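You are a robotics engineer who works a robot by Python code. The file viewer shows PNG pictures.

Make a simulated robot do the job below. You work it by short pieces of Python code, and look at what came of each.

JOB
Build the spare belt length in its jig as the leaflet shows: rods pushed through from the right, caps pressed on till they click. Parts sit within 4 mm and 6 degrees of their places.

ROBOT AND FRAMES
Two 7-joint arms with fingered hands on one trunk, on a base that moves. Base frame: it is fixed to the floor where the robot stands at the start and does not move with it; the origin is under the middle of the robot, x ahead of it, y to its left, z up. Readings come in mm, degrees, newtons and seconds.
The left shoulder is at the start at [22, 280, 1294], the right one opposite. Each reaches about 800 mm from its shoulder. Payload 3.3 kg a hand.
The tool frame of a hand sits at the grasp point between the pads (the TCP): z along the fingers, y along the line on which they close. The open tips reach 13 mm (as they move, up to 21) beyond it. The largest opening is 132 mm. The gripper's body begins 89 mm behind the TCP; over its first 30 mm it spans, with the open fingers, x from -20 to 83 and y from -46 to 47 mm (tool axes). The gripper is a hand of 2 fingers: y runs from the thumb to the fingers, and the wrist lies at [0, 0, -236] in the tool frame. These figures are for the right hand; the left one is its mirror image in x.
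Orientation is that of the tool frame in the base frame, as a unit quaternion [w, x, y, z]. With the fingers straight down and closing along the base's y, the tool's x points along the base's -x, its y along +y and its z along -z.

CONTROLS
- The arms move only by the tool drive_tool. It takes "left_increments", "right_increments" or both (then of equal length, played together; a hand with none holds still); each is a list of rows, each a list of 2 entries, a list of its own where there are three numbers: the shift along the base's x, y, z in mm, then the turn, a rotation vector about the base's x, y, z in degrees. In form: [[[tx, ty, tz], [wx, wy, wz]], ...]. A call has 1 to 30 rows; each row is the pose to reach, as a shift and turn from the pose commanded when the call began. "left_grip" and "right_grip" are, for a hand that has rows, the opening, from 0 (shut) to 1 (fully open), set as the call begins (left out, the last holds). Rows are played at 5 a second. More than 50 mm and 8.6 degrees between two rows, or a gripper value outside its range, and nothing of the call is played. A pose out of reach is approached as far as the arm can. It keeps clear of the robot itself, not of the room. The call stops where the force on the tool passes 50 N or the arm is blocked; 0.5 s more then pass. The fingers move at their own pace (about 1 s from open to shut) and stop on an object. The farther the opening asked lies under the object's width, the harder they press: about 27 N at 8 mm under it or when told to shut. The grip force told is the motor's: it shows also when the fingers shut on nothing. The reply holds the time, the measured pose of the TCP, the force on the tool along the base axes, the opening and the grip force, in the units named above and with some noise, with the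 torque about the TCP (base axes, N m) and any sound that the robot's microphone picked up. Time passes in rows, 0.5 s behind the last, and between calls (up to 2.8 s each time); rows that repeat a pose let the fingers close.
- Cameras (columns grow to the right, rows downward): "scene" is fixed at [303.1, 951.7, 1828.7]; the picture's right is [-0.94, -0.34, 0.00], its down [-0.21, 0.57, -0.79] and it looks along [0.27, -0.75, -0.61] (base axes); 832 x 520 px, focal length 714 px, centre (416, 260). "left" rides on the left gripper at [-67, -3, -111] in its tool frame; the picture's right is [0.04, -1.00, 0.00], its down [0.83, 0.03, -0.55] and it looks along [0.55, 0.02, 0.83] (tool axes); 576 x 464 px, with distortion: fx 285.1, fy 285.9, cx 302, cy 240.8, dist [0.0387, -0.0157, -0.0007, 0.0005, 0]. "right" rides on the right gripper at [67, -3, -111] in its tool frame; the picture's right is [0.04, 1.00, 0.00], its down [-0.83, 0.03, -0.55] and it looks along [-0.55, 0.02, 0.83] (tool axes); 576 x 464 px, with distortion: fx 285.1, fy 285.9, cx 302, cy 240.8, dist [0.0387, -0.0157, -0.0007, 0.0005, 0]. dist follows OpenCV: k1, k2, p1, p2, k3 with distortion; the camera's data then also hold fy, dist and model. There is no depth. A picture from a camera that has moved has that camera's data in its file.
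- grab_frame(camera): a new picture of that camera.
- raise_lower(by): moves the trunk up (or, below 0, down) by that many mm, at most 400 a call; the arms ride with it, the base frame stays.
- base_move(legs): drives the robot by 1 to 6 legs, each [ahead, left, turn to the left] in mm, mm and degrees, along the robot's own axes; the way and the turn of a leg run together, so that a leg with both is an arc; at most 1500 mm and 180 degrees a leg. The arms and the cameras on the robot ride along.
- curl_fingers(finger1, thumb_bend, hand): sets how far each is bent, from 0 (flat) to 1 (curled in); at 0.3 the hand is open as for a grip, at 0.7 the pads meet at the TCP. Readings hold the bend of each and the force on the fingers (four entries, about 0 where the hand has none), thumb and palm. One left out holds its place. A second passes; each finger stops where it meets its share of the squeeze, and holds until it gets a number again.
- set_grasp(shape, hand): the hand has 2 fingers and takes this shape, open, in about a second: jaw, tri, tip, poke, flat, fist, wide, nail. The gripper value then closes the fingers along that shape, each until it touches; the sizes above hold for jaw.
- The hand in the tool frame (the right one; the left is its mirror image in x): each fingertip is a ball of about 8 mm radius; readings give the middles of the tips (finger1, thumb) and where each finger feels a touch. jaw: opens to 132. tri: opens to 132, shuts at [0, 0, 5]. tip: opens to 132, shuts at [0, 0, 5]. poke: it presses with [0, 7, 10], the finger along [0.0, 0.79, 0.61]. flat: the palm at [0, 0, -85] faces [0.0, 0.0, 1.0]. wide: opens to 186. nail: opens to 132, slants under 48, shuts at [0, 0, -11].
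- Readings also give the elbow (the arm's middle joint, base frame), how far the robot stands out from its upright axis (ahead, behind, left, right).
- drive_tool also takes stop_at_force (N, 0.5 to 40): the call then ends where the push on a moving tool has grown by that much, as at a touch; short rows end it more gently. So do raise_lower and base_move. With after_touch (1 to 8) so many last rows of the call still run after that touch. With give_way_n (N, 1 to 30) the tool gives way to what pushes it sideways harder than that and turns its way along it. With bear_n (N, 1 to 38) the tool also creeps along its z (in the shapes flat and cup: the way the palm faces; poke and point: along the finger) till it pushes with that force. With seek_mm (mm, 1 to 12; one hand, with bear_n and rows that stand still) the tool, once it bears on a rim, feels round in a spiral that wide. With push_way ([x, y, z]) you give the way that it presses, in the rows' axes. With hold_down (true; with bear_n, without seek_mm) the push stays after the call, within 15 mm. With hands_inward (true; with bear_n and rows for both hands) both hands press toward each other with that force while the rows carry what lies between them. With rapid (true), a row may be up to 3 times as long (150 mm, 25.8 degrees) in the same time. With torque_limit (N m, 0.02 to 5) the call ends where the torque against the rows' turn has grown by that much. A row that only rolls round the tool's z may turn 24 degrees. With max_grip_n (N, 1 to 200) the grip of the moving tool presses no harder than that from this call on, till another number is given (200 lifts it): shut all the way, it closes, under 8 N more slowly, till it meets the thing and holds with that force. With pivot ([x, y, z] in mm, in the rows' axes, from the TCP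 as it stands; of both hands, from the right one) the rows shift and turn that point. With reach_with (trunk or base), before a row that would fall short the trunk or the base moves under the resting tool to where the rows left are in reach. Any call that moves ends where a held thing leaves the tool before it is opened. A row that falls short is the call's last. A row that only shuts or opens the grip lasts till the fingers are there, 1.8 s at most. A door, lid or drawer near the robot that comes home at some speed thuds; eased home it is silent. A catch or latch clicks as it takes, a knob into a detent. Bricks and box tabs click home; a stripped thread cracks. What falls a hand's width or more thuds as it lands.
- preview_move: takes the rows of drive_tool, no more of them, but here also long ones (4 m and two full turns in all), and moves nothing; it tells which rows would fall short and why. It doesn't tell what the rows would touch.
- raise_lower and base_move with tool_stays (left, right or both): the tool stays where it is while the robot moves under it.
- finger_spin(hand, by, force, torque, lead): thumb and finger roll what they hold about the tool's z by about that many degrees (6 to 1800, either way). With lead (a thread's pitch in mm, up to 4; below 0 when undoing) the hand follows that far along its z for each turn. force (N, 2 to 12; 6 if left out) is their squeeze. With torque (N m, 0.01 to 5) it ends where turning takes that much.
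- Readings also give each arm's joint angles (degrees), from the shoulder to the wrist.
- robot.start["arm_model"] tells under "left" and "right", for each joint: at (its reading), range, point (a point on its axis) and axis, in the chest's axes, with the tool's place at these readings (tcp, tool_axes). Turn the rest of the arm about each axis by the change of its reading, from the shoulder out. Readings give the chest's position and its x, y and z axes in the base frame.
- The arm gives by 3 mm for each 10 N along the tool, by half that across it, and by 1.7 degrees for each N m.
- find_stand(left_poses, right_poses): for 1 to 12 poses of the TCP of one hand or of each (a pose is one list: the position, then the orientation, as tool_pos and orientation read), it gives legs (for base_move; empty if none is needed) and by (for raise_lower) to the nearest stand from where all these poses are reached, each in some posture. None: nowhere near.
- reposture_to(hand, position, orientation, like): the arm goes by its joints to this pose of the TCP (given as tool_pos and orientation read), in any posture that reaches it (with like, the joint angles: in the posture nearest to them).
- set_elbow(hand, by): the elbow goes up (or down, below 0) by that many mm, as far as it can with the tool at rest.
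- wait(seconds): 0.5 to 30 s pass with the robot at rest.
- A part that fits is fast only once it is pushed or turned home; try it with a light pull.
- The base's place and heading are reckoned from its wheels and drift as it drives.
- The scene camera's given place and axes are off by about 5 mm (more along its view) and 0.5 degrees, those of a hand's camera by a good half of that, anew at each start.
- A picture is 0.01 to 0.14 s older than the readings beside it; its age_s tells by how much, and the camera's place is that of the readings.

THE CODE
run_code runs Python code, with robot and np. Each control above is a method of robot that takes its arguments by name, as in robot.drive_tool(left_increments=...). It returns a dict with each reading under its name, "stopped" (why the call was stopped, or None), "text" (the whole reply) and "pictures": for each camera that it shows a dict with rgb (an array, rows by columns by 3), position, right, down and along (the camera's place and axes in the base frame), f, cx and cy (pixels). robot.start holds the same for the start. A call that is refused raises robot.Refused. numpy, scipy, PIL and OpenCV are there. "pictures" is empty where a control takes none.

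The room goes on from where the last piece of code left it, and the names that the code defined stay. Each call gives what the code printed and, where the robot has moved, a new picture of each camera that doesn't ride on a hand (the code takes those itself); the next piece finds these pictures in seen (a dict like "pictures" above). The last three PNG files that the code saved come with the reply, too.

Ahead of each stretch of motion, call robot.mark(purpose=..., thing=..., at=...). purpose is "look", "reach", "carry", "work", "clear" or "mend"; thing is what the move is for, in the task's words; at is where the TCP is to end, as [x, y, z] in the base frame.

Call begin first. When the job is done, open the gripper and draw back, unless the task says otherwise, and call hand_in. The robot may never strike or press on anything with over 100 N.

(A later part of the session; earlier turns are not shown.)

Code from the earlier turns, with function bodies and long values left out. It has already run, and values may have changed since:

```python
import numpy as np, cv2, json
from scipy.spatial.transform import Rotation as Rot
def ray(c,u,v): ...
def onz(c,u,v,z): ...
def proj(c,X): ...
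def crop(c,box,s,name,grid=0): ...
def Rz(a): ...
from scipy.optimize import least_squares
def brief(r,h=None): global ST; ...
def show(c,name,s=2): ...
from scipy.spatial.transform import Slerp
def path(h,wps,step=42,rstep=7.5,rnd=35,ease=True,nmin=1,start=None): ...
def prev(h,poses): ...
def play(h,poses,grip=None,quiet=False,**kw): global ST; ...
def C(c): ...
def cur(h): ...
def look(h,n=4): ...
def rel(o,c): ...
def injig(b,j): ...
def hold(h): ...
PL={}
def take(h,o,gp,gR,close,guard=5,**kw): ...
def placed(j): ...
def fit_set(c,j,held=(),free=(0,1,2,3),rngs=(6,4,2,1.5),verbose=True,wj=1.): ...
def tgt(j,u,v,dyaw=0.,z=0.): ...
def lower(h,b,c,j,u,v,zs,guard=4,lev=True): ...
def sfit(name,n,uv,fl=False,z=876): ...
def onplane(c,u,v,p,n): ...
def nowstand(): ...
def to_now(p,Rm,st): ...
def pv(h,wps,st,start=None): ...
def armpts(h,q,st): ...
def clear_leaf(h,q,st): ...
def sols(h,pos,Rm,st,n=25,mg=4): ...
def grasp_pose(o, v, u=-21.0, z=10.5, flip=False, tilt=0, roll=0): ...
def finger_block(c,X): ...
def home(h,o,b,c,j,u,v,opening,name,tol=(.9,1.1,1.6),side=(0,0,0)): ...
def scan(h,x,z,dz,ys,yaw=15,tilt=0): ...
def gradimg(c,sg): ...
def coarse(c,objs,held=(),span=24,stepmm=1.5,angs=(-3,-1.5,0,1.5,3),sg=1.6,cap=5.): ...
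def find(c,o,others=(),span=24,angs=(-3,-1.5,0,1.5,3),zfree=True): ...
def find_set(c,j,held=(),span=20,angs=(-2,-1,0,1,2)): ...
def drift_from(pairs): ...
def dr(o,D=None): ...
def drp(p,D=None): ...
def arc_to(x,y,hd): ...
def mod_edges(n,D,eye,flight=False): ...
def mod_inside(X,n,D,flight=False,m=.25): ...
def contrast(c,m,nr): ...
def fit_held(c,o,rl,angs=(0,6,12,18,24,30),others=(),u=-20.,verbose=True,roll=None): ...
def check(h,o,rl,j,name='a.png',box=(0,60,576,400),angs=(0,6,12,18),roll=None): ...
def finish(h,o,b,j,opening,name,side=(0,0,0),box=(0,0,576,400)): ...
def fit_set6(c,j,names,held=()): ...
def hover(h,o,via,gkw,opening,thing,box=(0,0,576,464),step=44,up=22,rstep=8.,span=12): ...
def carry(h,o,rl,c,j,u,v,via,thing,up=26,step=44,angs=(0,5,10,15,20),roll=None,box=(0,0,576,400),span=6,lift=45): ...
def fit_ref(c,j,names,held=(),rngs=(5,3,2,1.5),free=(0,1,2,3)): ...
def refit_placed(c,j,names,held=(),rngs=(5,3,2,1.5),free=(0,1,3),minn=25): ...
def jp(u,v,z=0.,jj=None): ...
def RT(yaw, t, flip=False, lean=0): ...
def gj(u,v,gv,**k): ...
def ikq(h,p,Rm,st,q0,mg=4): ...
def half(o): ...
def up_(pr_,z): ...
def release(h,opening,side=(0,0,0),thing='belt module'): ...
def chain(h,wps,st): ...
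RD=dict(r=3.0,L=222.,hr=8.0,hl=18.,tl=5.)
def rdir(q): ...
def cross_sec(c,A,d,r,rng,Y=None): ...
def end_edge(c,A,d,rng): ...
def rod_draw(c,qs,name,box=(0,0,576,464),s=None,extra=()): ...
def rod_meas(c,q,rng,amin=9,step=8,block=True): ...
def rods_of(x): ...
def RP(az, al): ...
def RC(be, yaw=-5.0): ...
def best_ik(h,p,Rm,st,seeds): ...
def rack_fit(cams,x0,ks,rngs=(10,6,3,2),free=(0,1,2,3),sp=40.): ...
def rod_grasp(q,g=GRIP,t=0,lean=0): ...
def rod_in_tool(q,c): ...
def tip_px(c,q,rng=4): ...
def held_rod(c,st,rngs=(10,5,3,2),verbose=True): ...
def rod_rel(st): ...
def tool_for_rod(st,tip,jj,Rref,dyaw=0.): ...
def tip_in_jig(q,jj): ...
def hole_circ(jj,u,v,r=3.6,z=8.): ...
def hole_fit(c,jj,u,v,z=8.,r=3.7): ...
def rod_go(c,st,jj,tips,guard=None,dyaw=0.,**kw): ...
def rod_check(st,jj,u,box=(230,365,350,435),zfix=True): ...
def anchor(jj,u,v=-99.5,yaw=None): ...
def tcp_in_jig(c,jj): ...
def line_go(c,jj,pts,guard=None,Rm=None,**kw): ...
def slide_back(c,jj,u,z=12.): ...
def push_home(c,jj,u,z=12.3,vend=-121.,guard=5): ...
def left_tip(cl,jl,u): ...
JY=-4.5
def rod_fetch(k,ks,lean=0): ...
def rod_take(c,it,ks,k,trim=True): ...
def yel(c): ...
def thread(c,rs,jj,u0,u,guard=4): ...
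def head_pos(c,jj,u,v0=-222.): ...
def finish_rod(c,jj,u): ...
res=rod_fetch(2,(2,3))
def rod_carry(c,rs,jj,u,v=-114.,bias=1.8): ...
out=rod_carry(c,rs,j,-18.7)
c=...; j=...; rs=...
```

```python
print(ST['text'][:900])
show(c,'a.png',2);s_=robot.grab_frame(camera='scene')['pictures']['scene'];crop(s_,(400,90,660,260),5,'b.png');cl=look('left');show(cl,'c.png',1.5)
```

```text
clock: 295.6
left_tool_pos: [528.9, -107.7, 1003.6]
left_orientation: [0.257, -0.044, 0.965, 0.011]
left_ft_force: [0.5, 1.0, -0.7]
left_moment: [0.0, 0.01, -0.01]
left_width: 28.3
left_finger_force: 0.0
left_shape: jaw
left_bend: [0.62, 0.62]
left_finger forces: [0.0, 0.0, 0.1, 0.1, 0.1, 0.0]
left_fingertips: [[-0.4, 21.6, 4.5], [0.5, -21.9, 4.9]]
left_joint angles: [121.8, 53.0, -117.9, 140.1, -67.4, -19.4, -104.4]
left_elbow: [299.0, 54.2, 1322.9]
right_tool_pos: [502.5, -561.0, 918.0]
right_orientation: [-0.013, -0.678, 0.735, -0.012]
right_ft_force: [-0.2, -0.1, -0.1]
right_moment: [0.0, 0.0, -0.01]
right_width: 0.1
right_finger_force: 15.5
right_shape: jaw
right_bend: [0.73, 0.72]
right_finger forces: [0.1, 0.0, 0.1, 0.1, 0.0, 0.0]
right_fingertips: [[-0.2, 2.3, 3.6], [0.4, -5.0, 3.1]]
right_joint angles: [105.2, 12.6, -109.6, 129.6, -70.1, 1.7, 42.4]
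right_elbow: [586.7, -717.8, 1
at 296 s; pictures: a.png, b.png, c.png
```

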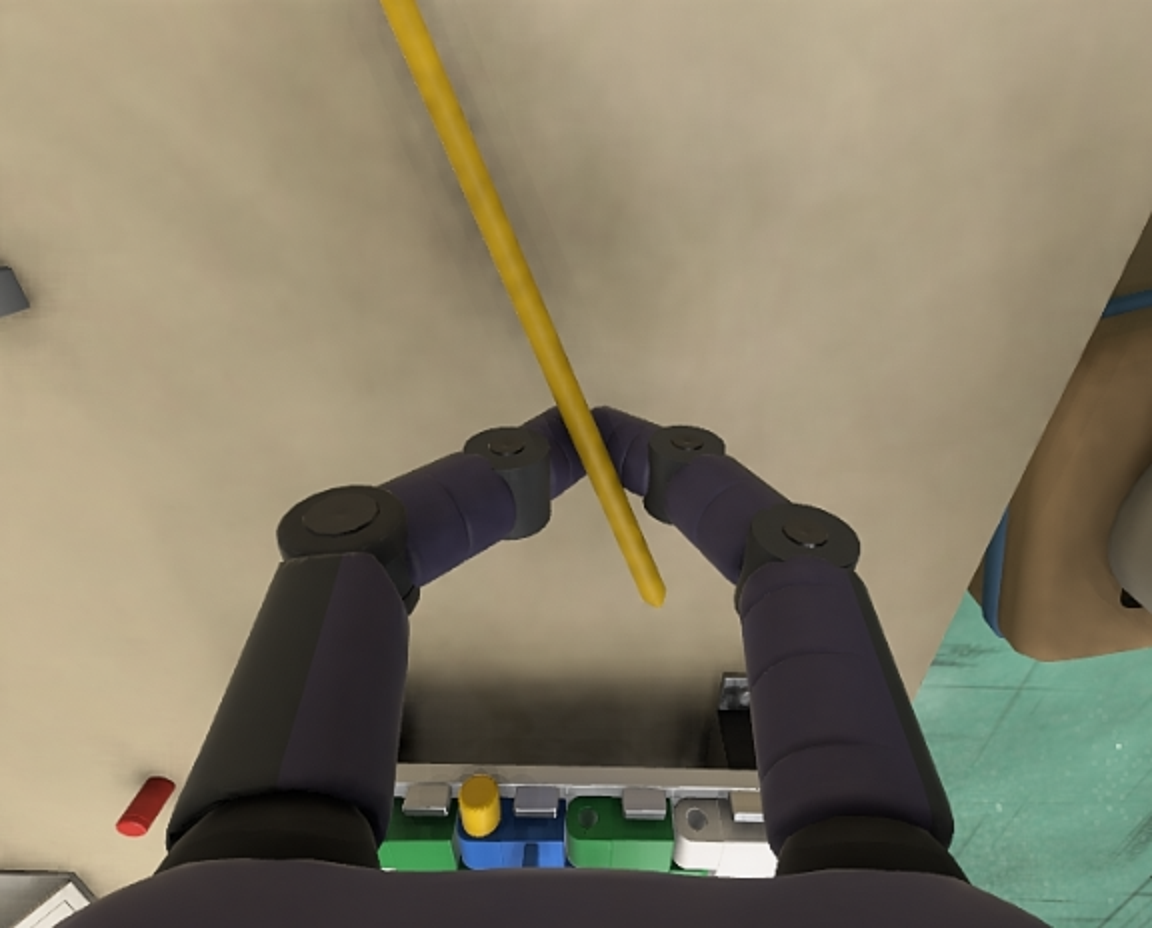

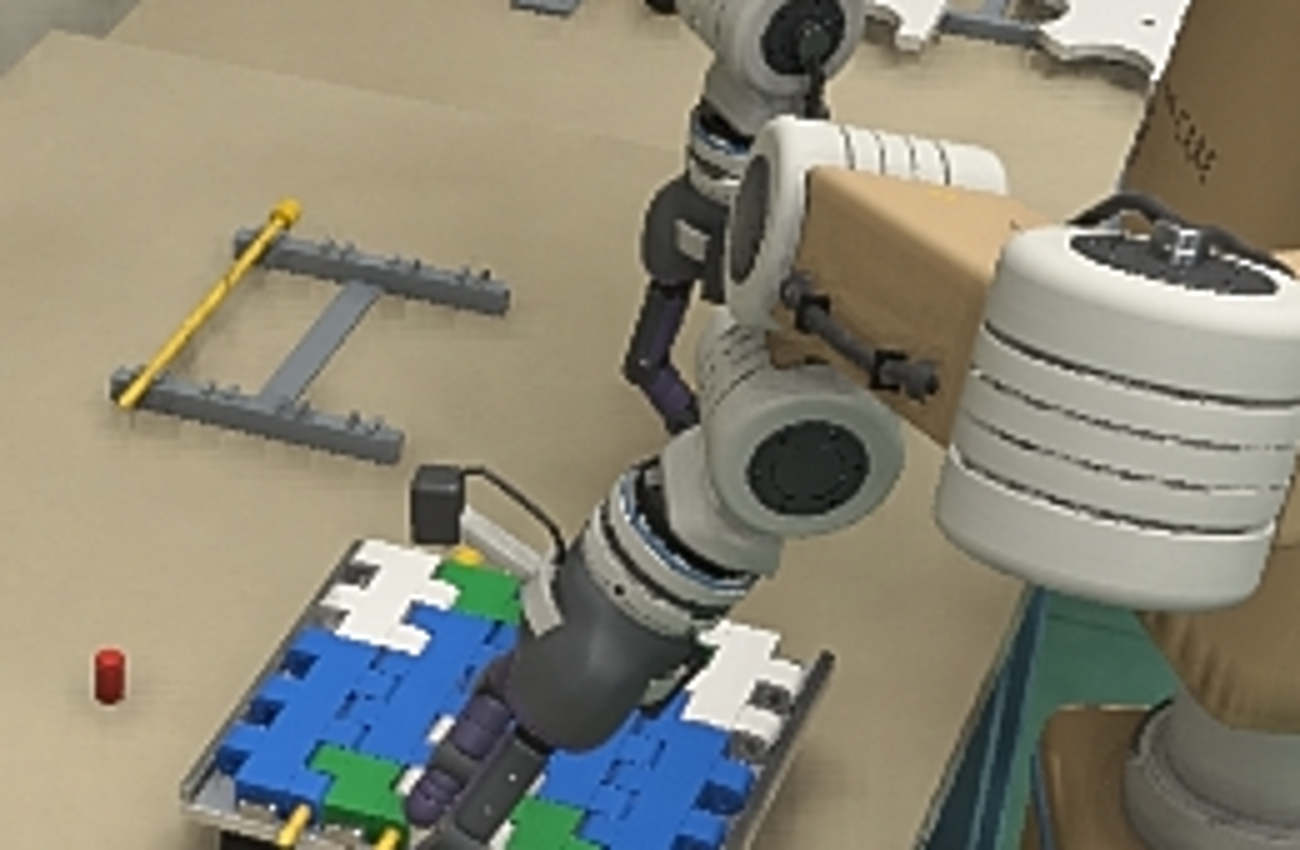

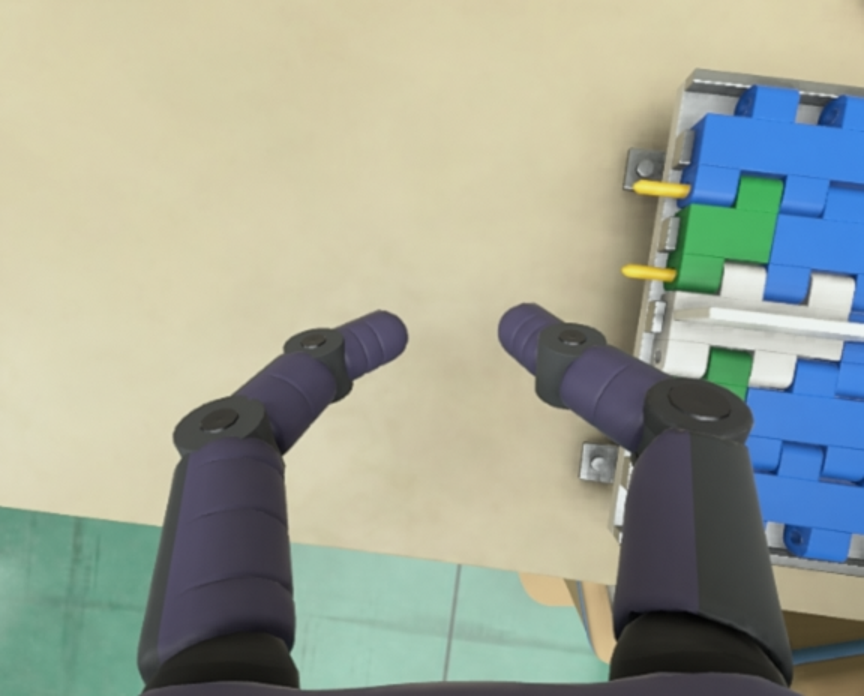

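```python
RD['r']=2.8
def yel(c):
    if '_y3' not in c:
        a=c['rgb'].astype(np.float32);c['_y3']=(np.minimum(a[...,0],a[...,1]*1.25)-a[...,2])/190.
    return c['_y3']
def rod_free_fit(c,q0,cons,rngs=(10,6,3,2)):
    cc=C(c);x=np.array(q0,float)
    for rng in rngs:
        M=rod_meas(cc,x,rng,step=5)
        def f(q):
            d=rdir(q);return np.r_[[(proj(cc,q[:3]-m[1]*d)[0]-m[2])@m[3]*(3 if m[0]=='t' else 1) for m in M],cons(q),(q-x)*.003]
        s=least_squares(f,x,loss='soft_l1',f_scale=1.);x=s.x
    print('rod',np.round(x,2),len(M),[m[0] for m in M if m[0]!='s'],round(np.median(abs(s.fun)),2),'dia',np.round([m[4]/m[5]*2*RD['r'] for m in M if m[0]=='s'][::5],2));return x
p,Rm,_=c['tool'];V=p+Rm@[0,-1,-6.5]
T=onz(C(c),328,303,935.);A=onz(C(c),200,0,900.);d=(T-A)/np.linalg.norm(T-A);q0=np.r_[T,np.degrees(np.arctan2(-d[0],d[1])),np.degrees(np.arcsin(d[2]))];print(q0)
def cons(q):
    d=rdir(q);a=(q[:3]-V)@d;return [3*((q[:3]-238*d)[2]-866.8),1.0*((q[:3]-a*d)[2]-V[2])]
qL=rod_free_fit(c,q0,cons);d=rdir(qL);print('support at',(qL[:3]-V)@d,'head',qL[:3]-230*d,'tcp',p);rod_draw(C(c),[qL],'a.png')
```

```text
[ 488.63 -529.35  935.     21.01   15.77]
rod [ 488.12 -529.79  935.45   21.73   16.76] 25 ['t'] 0.03 dia [5.7  5.79 5.69 5.83 5.83]
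support at 37.7298738627432 head [ 569.66 -734.36  869.11] tcp [ 502.43 -562.73  918.07]
at 296 s; pictures: a.png
```

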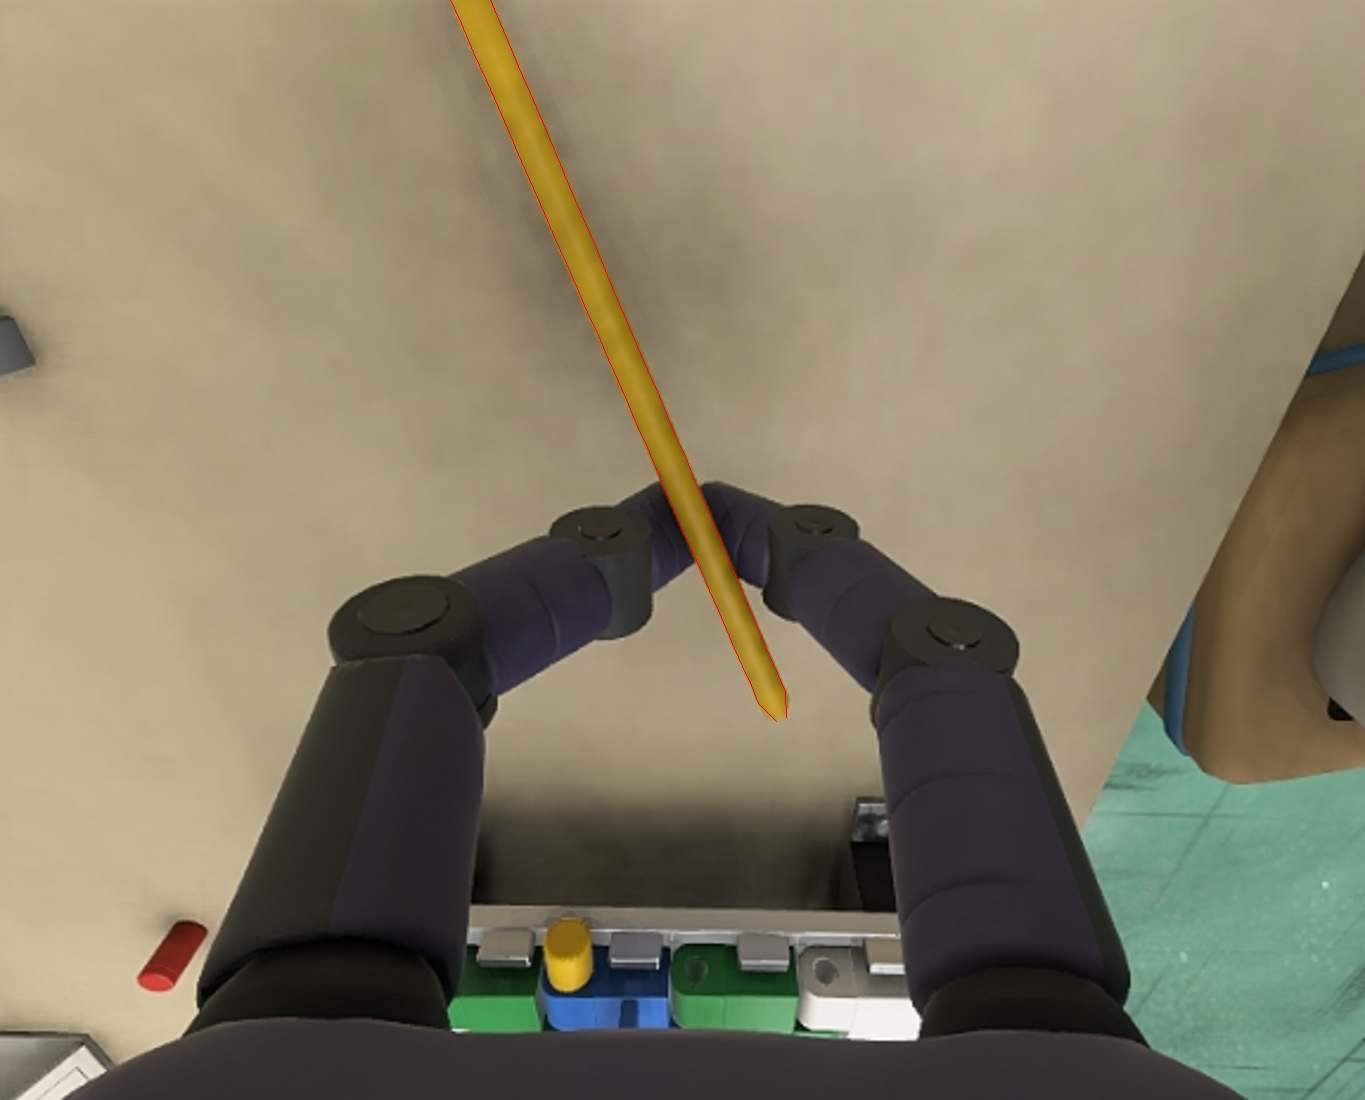

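```python
p0,R0_=cur('right');Rg=RT(qL[3],0);sl=Slerp([0,1],Rot.from_matrix([R0_,Rg]))
dh=Rz(qL[3])@[0,1,0]
pe=np.r_[p0[:2]+5*dh[:2],875.5]
pp=[(p0+(pe-p0)*f,sl(f*.6).as_matrix()) for f in (.1,.28,.48,.68,.85,.95,1)]
mid=np.r_[(qL[:3]+9*dh-144*dh)[:2],900.]
print(prev('right',pp+[(mid,Rg),(mid-[0,0,30],Rg)]).split('\n')[0])
robot.mark(purpose='mend',thing='yellow rod',at=pe.tolist())
r=play('right',pp,stop_at_force=4)
c=look('right');show(c,'a.png',1.5)
```

```text
every row is in reach
stopped=None t=297.9 base=[216.1, -480.1, 12.8]
 right: pos=[499.3, -557.2, 876.4] q=[0.008, 0.771, -0.637, 0.004] F=[-0.5, -0.8, 0.0] M=[0.02, -0.01, 0.01] w=0.1 gf=14.8 j=[99.9, 10.8, -115.0, 126.4, -66.6, -5.6, 24.3]
at 298 s; pictures: scene, a.png
```

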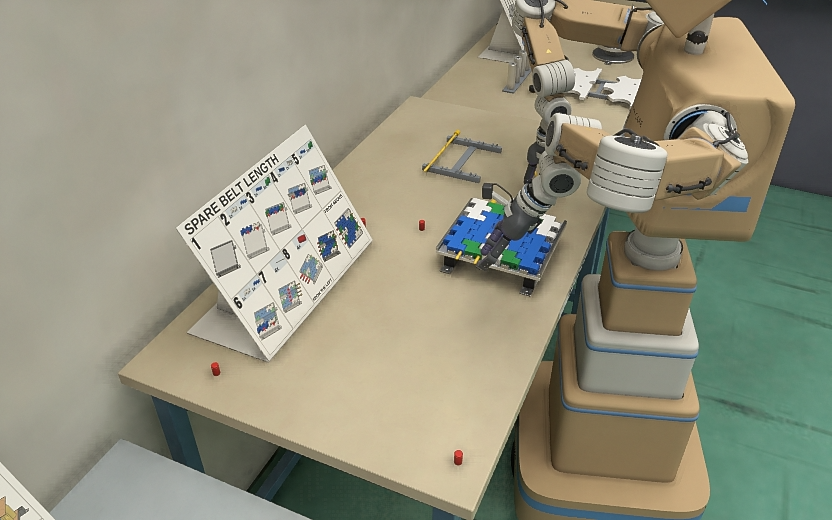

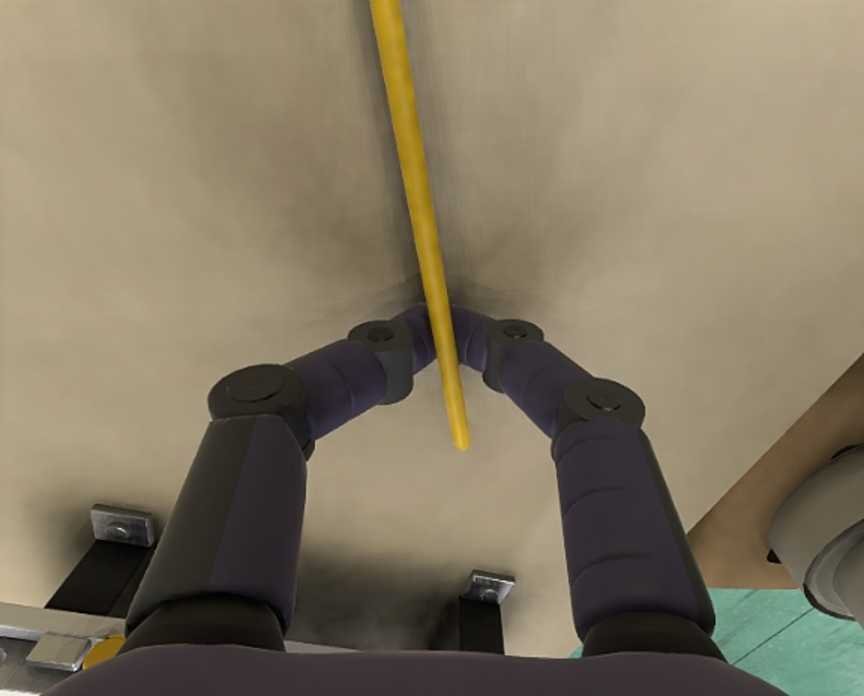

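```python
p0,R0_=cur('right')
pp=[(p0,R0_),(p0,R0_)]+path('right',[(p0+[0,0,16],R0_),(mid,Rg)],rnd=15,step=40)
robot.mark(purpose='mend',thing='yellow rod',at=(mid-[0,0,32]).tolist())
r=play('right',pp,grip=26/132)
r=robot.set_grasp(shape='nail',hand='right');brief(r,'right');print(r['right_fingertips'],r['right_bend'])
c=look('right')
def cons_flat(q):
    d=rdir(q);return [3*((q[:3]-222*d)[2]-867.0),3*((q[:3]-4*d)[2]-862.8)]
q0=np.r_[(qL[:3]+9*dh)[:2],862.7,qL[3],-1.1]
qT=rod_free_fit(c,q0,cons_flat,rngs=(25,12,6,3,2));rod_draw(C(c),[qT],'a.png');print(rod_in_tool(qT,c))
```

```text
stopped=None t=300.8 base=[216.1, -480.1, 12.8]
 right: pos=[539.6, -655.9, 902.3] q=[0.0, 0.827, -0.562, 0.001] F=[-0.3, -0.6, 0.7] M=[0.0, -0.02, -0.02] w=25.7 gf=0.1 j=[107.3, 35.8, -119.8, 134.9, -66.4, -4.6, -3.8]
stopped=None t=301.7 base=[216.1, -480.1, 12.8]
 right: pos=[539.6, -655.9, 902.3] q=[0.0, 0.827, -0.562, 0.001] F=[-0.8, -0.4, -0.4] M=[0.01, -0.03, -0.03] w=127.1 gf=0.1 j=[107.3, 35.8, -119.8, 134.9, -66.4, -4.6, -3.8]
[[0.4, 72.5, 5.9], [0.1, -73.4, 5.2]] [0.31, 0.32]
rod [ 486.36 -522.9   862.72   21.13   -1.1 ] 43 ['t'] 0.02 dia [5.32 5.23 5.38 5.36 5.42 5.54 5.55 5.61 5.62]
{'g': np.float64(143.94), 'y': np.float64(0.75), 'z': np.float64(36.17), 'd': array([-1.  , -0.01,  0.02])}
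at 302 s; pictures: scene, a.png
```

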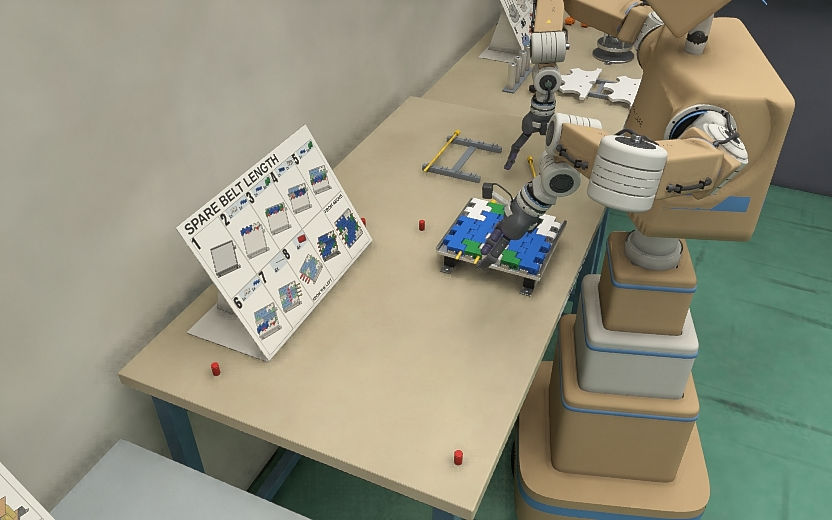

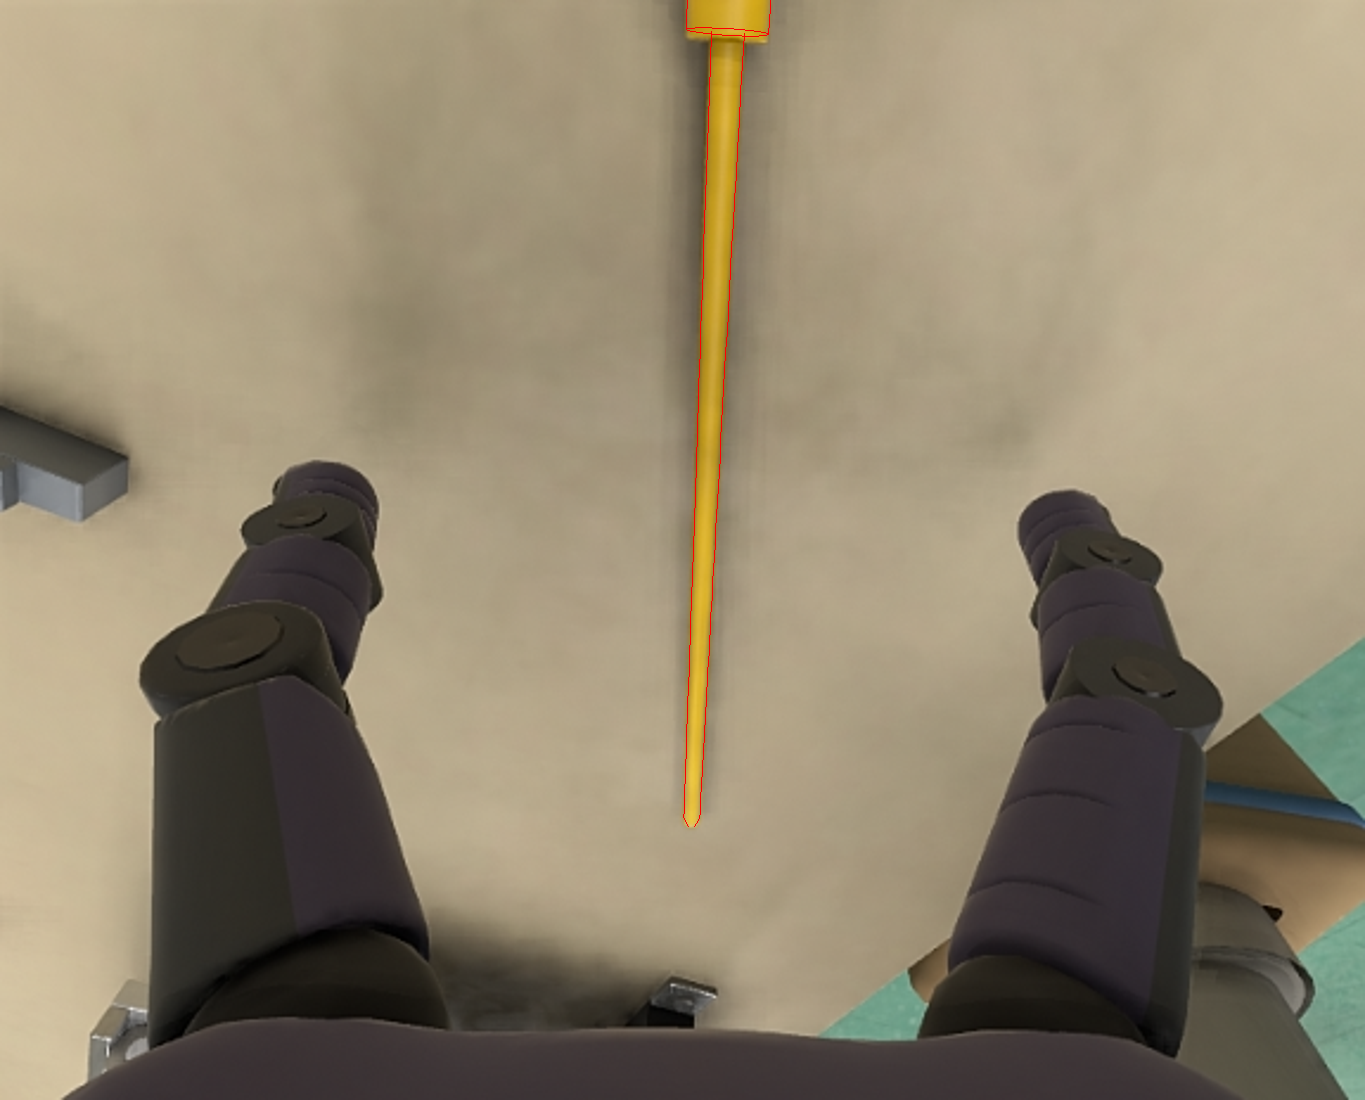

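```python
p0,R0_=cur('right');p,Rm,_=c['tool']
dl=Rm@np.array([0.,1.0,0])
r=play('right',[(p0+dl+[0,0,-z],R0_) for z in (3,8,14,19,22,23)],grip=16/132);print(r['right_fingertips'],r['right_bend'])
c=look('right');qT=rod_free_fit(c,qT,cons_flat,rngs=(6,3,2));rod_draw(C(c),[qT],'a.png');print(rod_in_tool(qT,c))
```

```text
stopped=None t=303.4 base=[216.1, -480.1, 12.8]
 right: pos=[538.8, -655.5, 876.2] q=[0.0, 0.827, -0.562, 0.001] F=[0.6, 0.6, -0.2] M=[0.02, 0.01, -0.01] w=41.8 gf=0.0 j=[102.5, 34.9, -121.3, 132.5, -65.2, -9.4, -5.6]
[[0.6, 21.1, -11.7], [0.0, -31.3, -9.8]] [0.68, 0.97]
rod [ 485.41 -522.34  862.72   21.08   -1.1 ] 43 ['t'] 0.04 dia [5.19 5.26 5.31 5.3  5.41 5.46 5.6  5.69 5.76]
{'g': np.float64(144.16), 'y': np.float64(-0.71), 'z': np.float64(10.61), 'd': array([-1.  , -0.01,  0.02])}
at 304 s; pictures: scene, a.png
```

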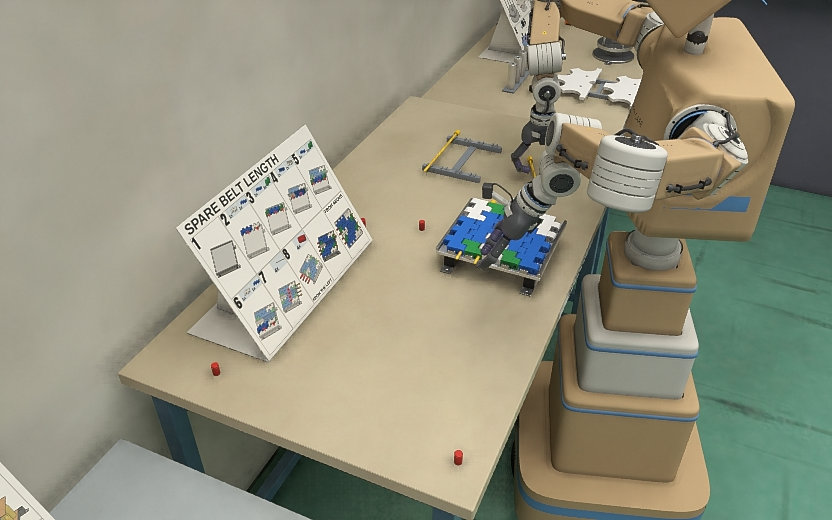

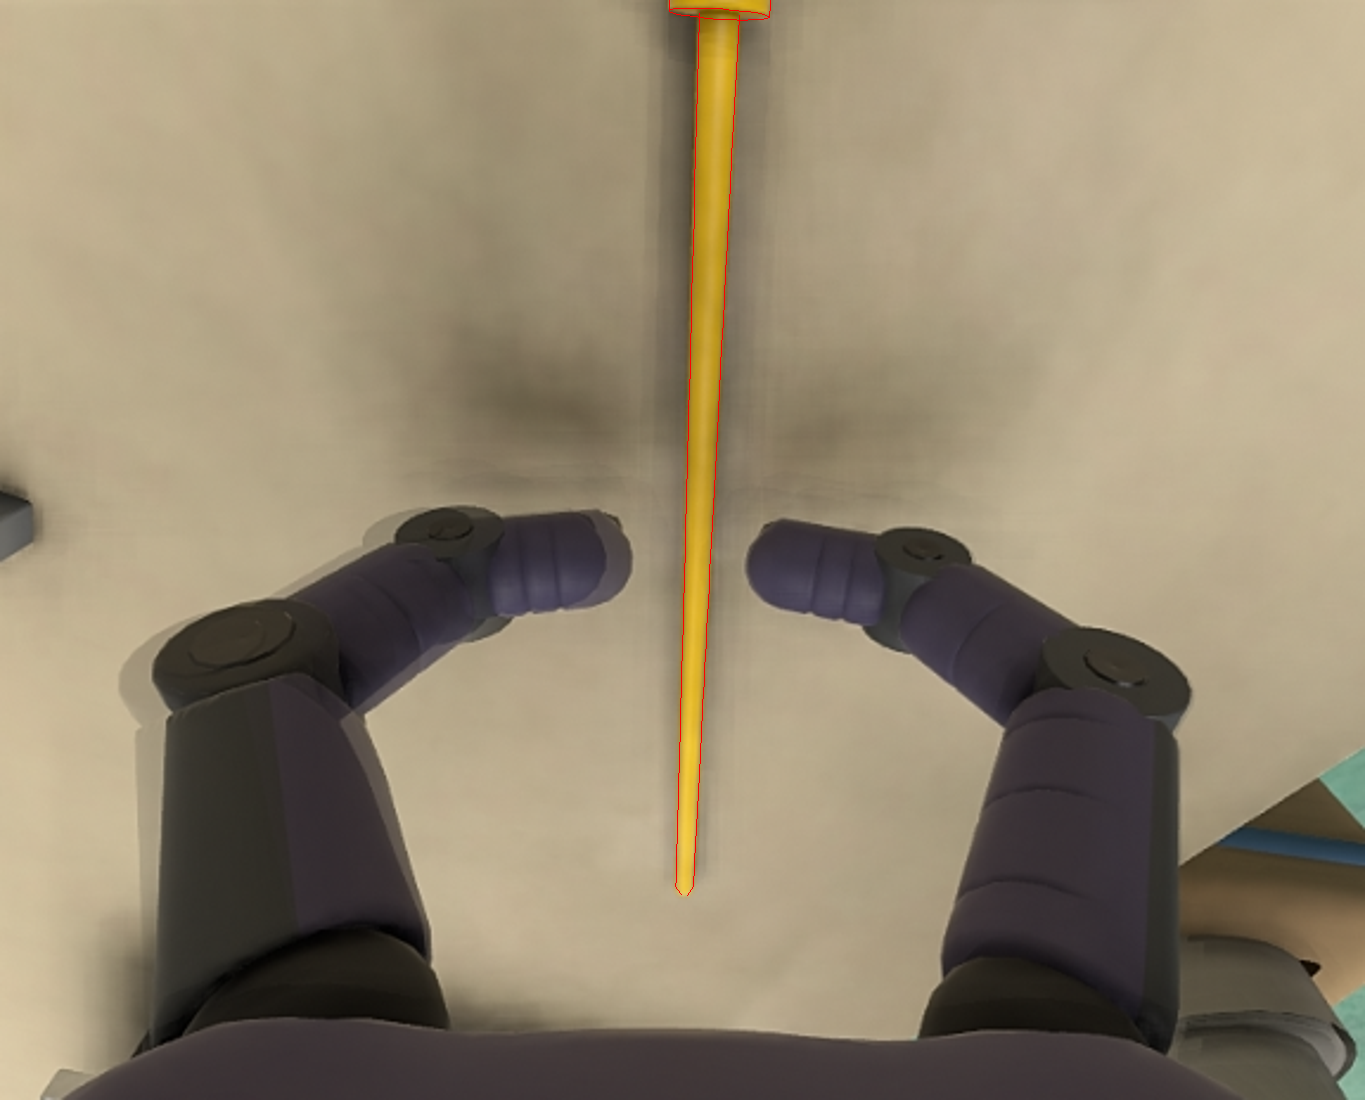

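```python
r=robot.grab_frame(camera='right');print({k:v for k,v in r.items() if k.startswith('right') or k=='clock'})
if 'right_fingertips' in r: ST=dict(ST,**{k:v for k,v in r.items() if k.startswith('right')})
c=look('right');qT=rod_free_fit(c,qT,cons_flat,rngs=(6,3,2));rod_draw(C(c),[qT],'a.png',box=(200,180,390,290));print(rod_in_tool(qT,c))
```

```text
{}
rod [ 485.39 -522.3   862.72   21.08   -1.1 ] 43 ['t'] 0.05 dia [5.19 5.25 5.31 5.3  5.42 5.46 5.61 5.71 5.77]
{'g': np.float64(144.19), 'y': np.float64(-0.71), 'z': np.float64(10.61), 'd': array([-1.  , -0.01,  0.02])}
at 304 s; pictures: a.png
```

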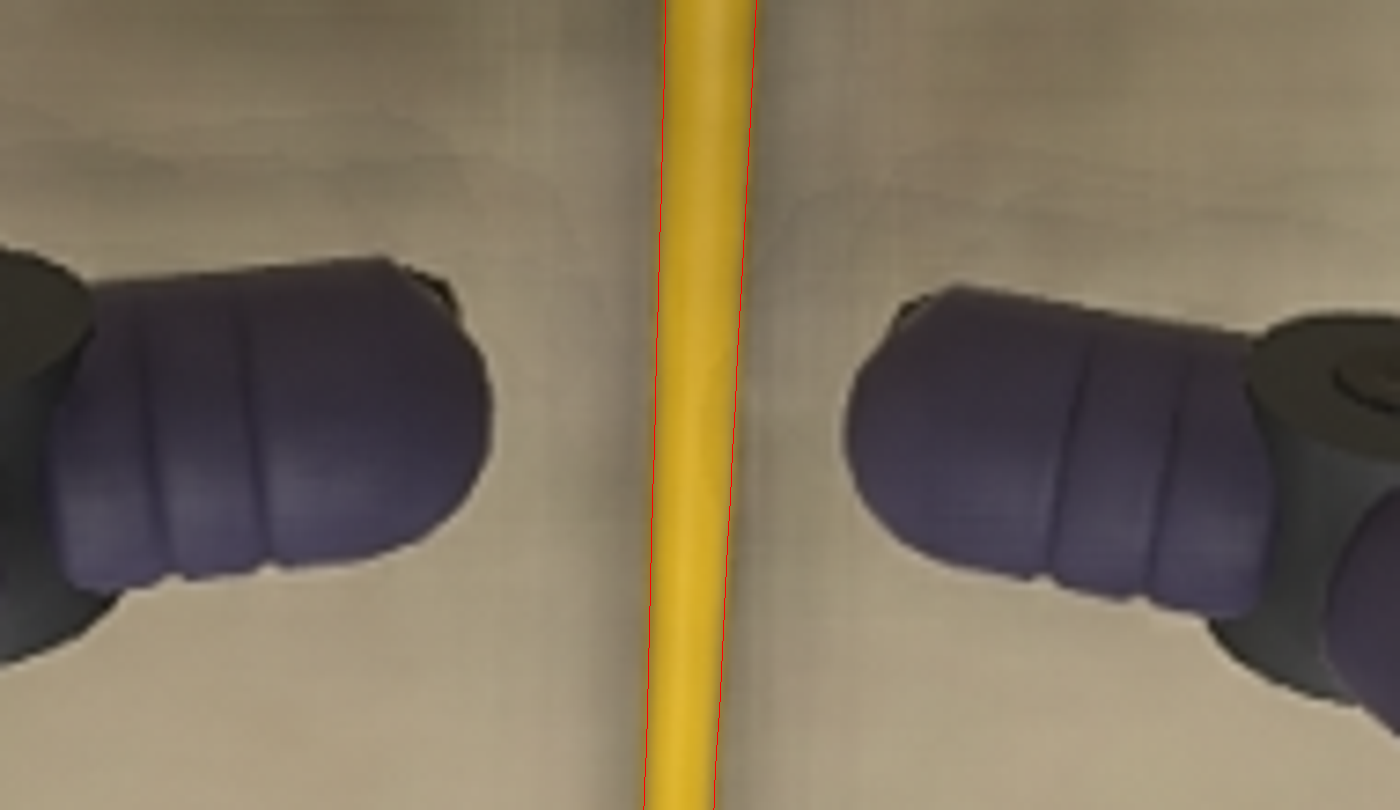

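```python
p,Rm,_=c['tool'];p0,R0_=cur('right');o_,d_=ray(C(c),290.8,237.);ot,dt=Rm.T@(o_-p),Rm.T@d_;mid_t=ot+dt*(-11-ot[2])/dt[2];print(mid_t)
it=rod_in_tool(qT,c);dl=Rm@np.array([0,(it['y']-mid_t[1])*.6,0])
r=play('right',[(p0+dl+[0,0,-z],R0_) for z in (4,9,13,14)],stop_at_force=3)
if not r['stopped']:
    r=play('right',hold('right')*5,bear_n=3)
print(r['right_fingertips'],r['right_finger forces'],r.get('right_touch'));print([l for l in r['text'].split('\n') if 'mean' in l or 'went' in l or 'bear' in l])
c=look('right');qT=rod_free_fit(c,qT,cons_flat,rngs=(6,3,2));rod_draw(C(c),[qT],'a.png',box=(150,100,440,420));it=rod_in_tool(qT,c);print(it)
```

```text
[ -0.12  -1.91 -11.  ]
stopped=None t=305.2 base=[216.1, -480.1, 12.8]
 right: pos=[536.3, -656.2, 863.9] q=[0.0, 0.827, -0.562, 0.001] F=[0.0, -0.6, -0.6] M=[0.01, -0.01, 0.02] w=16.4 gf=0.1 j=[100.2, 34.5, -122.0, 131.2, -64.4, -11.5, -6.7]
stopped=None t=306.6 base=[216.1, -480.1, 12.8]
 right: pos=[537.3, -656.1, 859.0] q=[-0.001, 0.827, -0.562, 0.001] F=[0.1, -0.7, 0.7] M=[-0.03, -0.03, -0.02] w=16.4 gf=0.0 j=[99.4, 34.5, -122.2, 130.5, -64.1, -12.2, -7.4]
[[0.1, 15.5, -10.8], [-0.2, -17.2, -10.9]] [0.0, 0.0, 0.1, 0.1, 0.0, 0.1] None
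['left_mean force: [0.01, -0.27, -0.07]', 'right_mean force: [-0.12, -0.04, -0.26]']
rod [ 485.38 -520.76  862.72   21.19   -1.1 ] 43 ['t'] 0.03 dia [5.26 5.33 5.26 5.28 5.37 5.52 5.65 5.71 5.71]
{'g': np.float64(145.09), 'y': np.float64(-0.94), 'z': np.float64(-6.37), 'd': array([-1.  , -0.01,  0.02])}
at 307 s; pictures: scene, a.png
```

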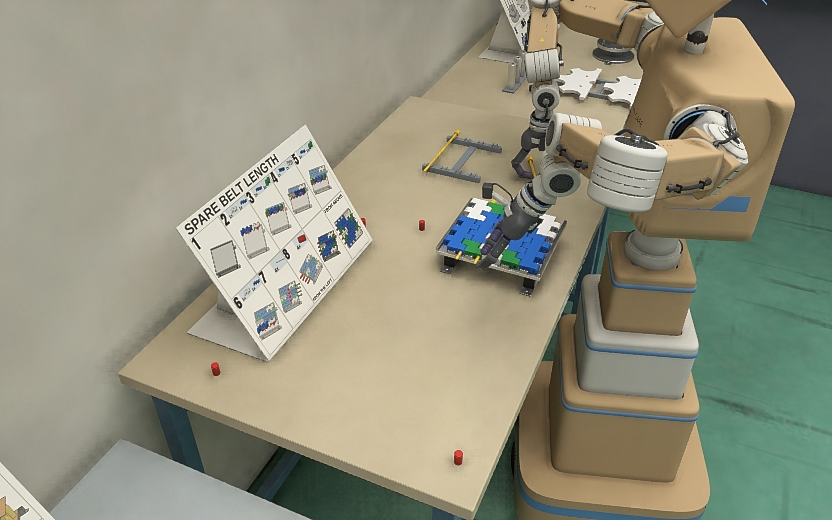

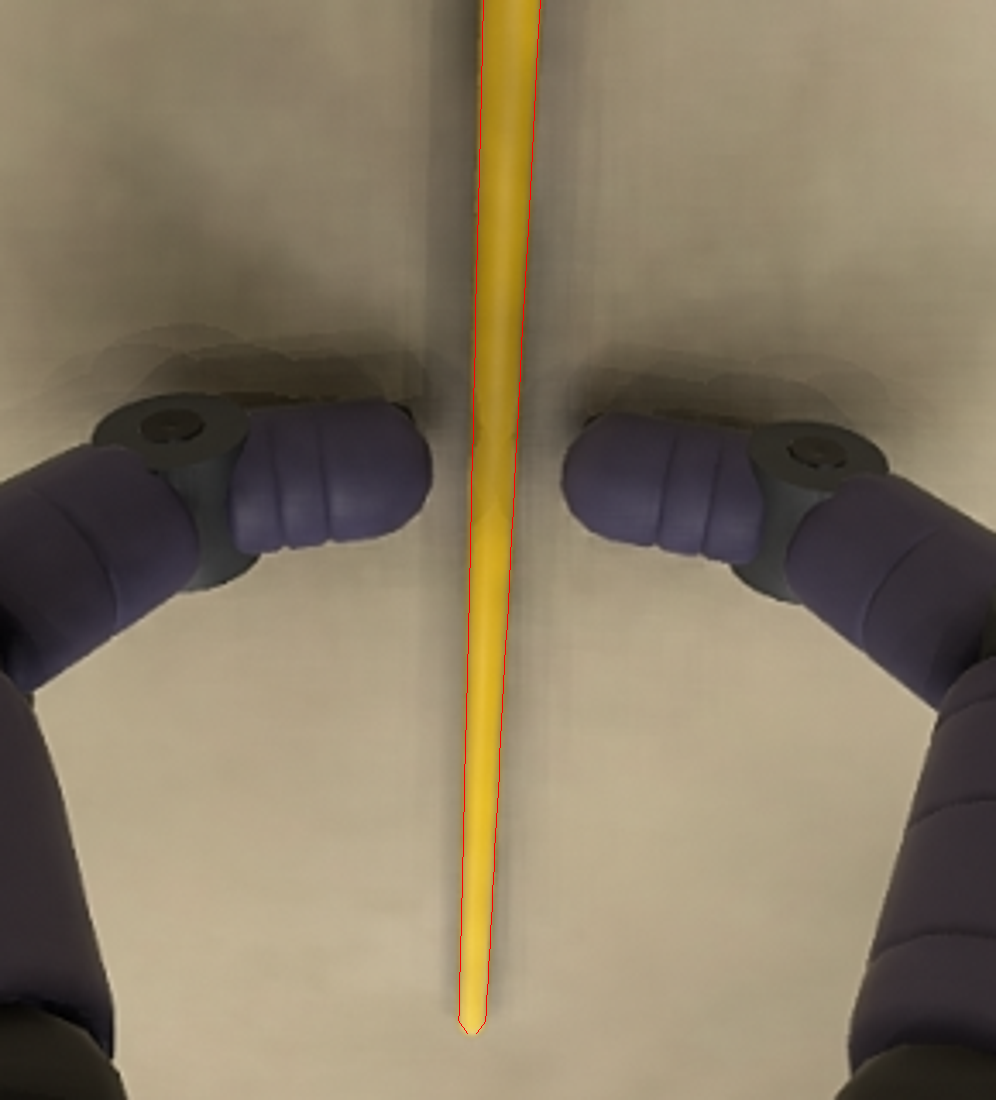

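```python
import inspect
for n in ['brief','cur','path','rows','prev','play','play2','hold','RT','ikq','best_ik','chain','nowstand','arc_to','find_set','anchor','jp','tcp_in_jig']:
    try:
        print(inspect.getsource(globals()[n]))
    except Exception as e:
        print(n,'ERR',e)
c=look('right');show(c,'a.png',1.5)
print(it,qT,j['q'])
```

```text
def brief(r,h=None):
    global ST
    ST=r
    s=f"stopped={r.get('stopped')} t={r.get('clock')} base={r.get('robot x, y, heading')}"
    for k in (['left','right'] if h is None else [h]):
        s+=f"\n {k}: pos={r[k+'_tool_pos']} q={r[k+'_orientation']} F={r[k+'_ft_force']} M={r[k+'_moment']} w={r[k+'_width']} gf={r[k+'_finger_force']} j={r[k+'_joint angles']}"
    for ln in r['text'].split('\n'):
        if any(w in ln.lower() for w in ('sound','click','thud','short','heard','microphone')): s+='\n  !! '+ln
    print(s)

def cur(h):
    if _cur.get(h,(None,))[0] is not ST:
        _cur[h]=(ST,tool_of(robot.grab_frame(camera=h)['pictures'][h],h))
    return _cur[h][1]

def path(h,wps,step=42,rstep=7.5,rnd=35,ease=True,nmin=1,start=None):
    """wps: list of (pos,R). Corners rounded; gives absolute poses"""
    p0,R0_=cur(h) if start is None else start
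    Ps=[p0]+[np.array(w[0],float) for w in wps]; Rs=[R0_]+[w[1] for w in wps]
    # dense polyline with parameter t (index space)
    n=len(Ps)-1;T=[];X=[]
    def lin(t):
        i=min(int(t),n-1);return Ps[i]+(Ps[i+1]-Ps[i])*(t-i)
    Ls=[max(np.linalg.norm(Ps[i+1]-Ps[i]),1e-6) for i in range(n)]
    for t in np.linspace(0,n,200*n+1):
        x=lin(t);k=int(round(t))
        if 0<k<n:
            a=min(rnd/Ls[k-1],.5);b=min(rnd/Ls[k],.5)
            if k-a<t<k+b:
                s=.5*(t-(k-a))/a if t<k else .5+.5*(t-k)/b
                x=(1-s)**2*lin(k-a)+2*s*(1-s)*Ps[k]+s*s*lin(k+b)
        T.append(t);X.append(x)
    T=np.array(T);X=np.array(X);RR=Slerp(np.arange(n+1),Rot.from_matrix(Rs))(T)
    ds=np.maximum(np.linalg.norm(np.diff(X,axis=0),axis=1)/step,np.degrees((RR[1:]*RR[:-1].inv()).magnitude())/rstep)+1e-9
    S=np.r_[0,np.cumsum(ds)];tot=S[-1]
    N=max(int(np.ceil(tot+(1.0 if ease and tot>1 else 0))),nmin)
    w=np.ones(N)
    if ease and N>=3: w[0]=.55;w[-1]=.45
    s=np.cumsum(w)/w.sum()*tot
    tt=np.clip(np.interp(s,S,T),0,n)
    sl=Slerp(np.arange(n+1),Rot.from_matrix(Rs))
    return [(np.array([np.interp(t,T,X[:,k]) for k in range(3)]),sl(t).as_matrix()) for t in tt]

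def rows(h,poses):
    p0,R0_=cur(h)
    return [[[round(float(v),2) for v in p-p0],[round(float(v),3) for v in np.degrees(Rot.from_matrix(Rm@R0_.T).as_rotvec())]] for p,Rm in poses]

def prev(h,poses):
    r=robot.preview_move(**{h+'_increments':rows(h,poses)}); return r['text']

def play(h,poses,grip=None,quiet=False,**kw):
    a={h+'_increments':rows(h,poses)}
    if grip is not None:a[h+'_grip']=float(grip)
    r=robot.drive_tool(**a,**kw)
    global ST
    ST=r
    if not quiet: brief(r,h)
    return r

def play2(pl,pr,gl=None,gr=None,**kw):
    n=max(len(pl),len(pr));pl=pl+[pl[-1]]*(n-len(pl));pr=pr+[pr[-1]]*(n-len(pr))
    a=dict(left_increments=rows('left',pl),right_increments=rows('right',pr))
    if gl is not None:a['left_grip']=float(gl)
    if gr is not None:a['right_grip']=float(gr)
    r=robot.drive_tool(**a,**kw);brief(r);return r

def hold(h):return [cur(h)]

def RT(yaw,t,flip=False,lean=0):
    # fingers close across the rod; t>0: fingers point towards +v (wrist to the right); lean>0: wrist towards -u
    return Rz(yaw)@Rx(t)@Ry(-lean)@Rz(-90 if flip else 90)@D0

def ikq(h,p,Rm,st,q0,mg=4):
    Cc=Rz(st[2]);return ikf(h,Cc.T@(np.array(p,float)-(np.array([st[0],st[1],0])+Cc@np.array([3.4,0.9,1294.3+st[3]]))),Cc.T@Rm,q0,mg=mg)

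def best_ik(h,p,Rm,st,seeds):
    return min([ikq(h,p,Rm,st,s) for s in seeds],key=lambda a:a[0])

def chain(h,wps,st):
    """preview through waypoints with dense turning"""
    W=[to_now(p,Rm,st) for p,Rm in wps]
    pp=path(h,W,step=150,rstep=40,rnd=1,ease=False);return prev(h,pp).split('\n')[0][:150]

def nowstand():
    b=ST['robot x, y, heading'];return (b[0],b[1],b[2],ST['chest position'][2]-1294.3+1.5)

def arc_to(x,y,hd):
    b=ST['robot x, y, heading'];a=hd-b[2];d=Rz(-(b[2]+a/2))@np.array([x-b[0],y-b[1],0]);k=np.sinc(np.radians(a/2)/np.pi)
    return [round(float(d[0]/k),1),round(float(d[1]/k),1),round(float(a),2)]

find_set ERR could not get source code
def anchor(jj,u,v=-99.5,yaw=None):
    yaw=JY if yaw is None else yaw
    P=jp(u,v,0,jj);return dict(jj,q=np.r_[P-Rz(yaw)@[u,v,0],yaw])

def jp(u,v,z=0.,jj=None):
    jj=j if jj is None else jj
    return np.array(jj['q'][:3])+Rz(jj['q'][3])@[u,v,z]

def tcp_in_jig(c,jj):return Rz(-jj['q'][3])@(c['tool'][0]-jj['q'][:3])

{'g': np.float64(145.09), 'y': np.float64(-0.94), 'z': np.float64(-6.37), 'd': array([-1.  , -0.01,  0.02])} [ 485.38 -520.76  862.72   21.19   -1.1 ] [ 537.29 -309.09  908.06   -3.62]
at 307 s; pictures: a.png
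```

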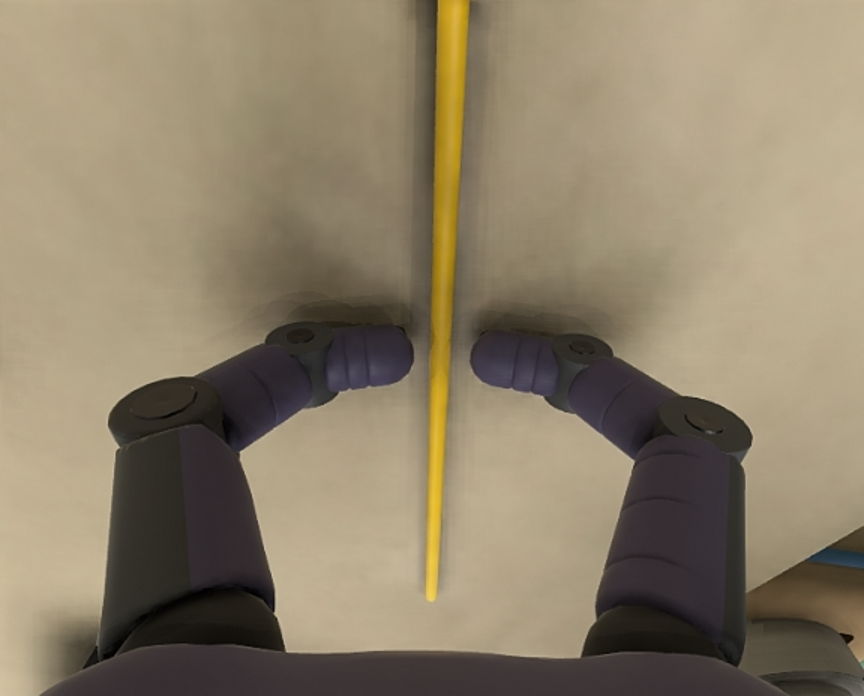

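```python
robot.mark(purpose='mend',thing='yellow rod',at=[537.3,-656.1,857.0])
r=play('right',hold('right')*4,bear_n=3)
print(r['text'][:1500])
```

```text
stopped=None t=307.7 base=[216.1, -480.1, 12.8]
 right: pos=[538.2, -656.2, 855.3] q=[0.0, 0.827, -0.562, 0.001] F=[-0.6, -0.3, 2.1] M=[0.01, -0.01, 0.02] w=16.7 gf=0.1 j=[98.9, 34.3, -122.3, 130.0, -63.9, -12.6, -7.7]
clock: 307.7
left_tool_pos: [529.7, -108.5, 1001.8]
left_orientation: [0.257, -0.044, 0.965, 0.012]
left_ft_force: [-0.2, 0.1, -0.6]
left_mean force: [-0.07, -0.07, 0.02]
left_moment: [0.03, 0.03, -0.01]
left_width: 28.3
left_finger_force: 0.1
left_shape: jaw
left_bend: [0.62, 0.62]
left_finger forces: [0.0, 0.0, 0.1, 0.0, 0.0, 0.0]
left_fingertips: [[-0.4, 21.6, 4.5], [0.5, -21.9, 4.9]]
left_joint angles: [122.2, 53.0, -117.7, 140.2, -67.6, -19.0, -104.3]
left_elbow: [296.9, 51.8, 1324.6]
right_tool_pos: [538.2, -656.2, 855.3]
right_orientation: [0.0, 0.827, -0.562, 0.001]
right_ft_force: [-0.6, -0.3, 2.1]
right_mean force: [0.41, 0.1, 0.26]
right_moment: [0.01, -0.01, 0.02]
right_width: 16.7
right_finger_force: 0.1
right_shape: nail
right_bend: [0.71, 0.55]
right_finger forces: [0.6, 0.1, 0.0, 0.0, 1.5, 0.0]
right_fingertips: [[0.1, 15.5, -10.8], [0.0, -16.0, -11.7]]
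right_touch: [[0.2, 16.0, -3.2], [0.0, -15.4, -3.5]]
right_joint angles: [98.9, 34.3, -122.3, 130.0, -63.9, -12.6, -7.7]
right_elbow: [582.5, -829.2, 1254.5]
right joints allow a turn about the tool's z of: [180.0, -160.0]
trunk travel left (down, up): [-519.0, 242.0]
robot x, y, heading: [216.1, -480.1, 12.8]
stands out: [405.0, 286.0, 568.0, 495.0]
chest position: [224.6, -475.8, 1233.9]
chest axes: [[0.9744, 0.224, -0.0196], [-0.224, 0.9746, -0.0004], [0.019, 0.0048, 0.9998]]
at 308 s; pictures: scene
```

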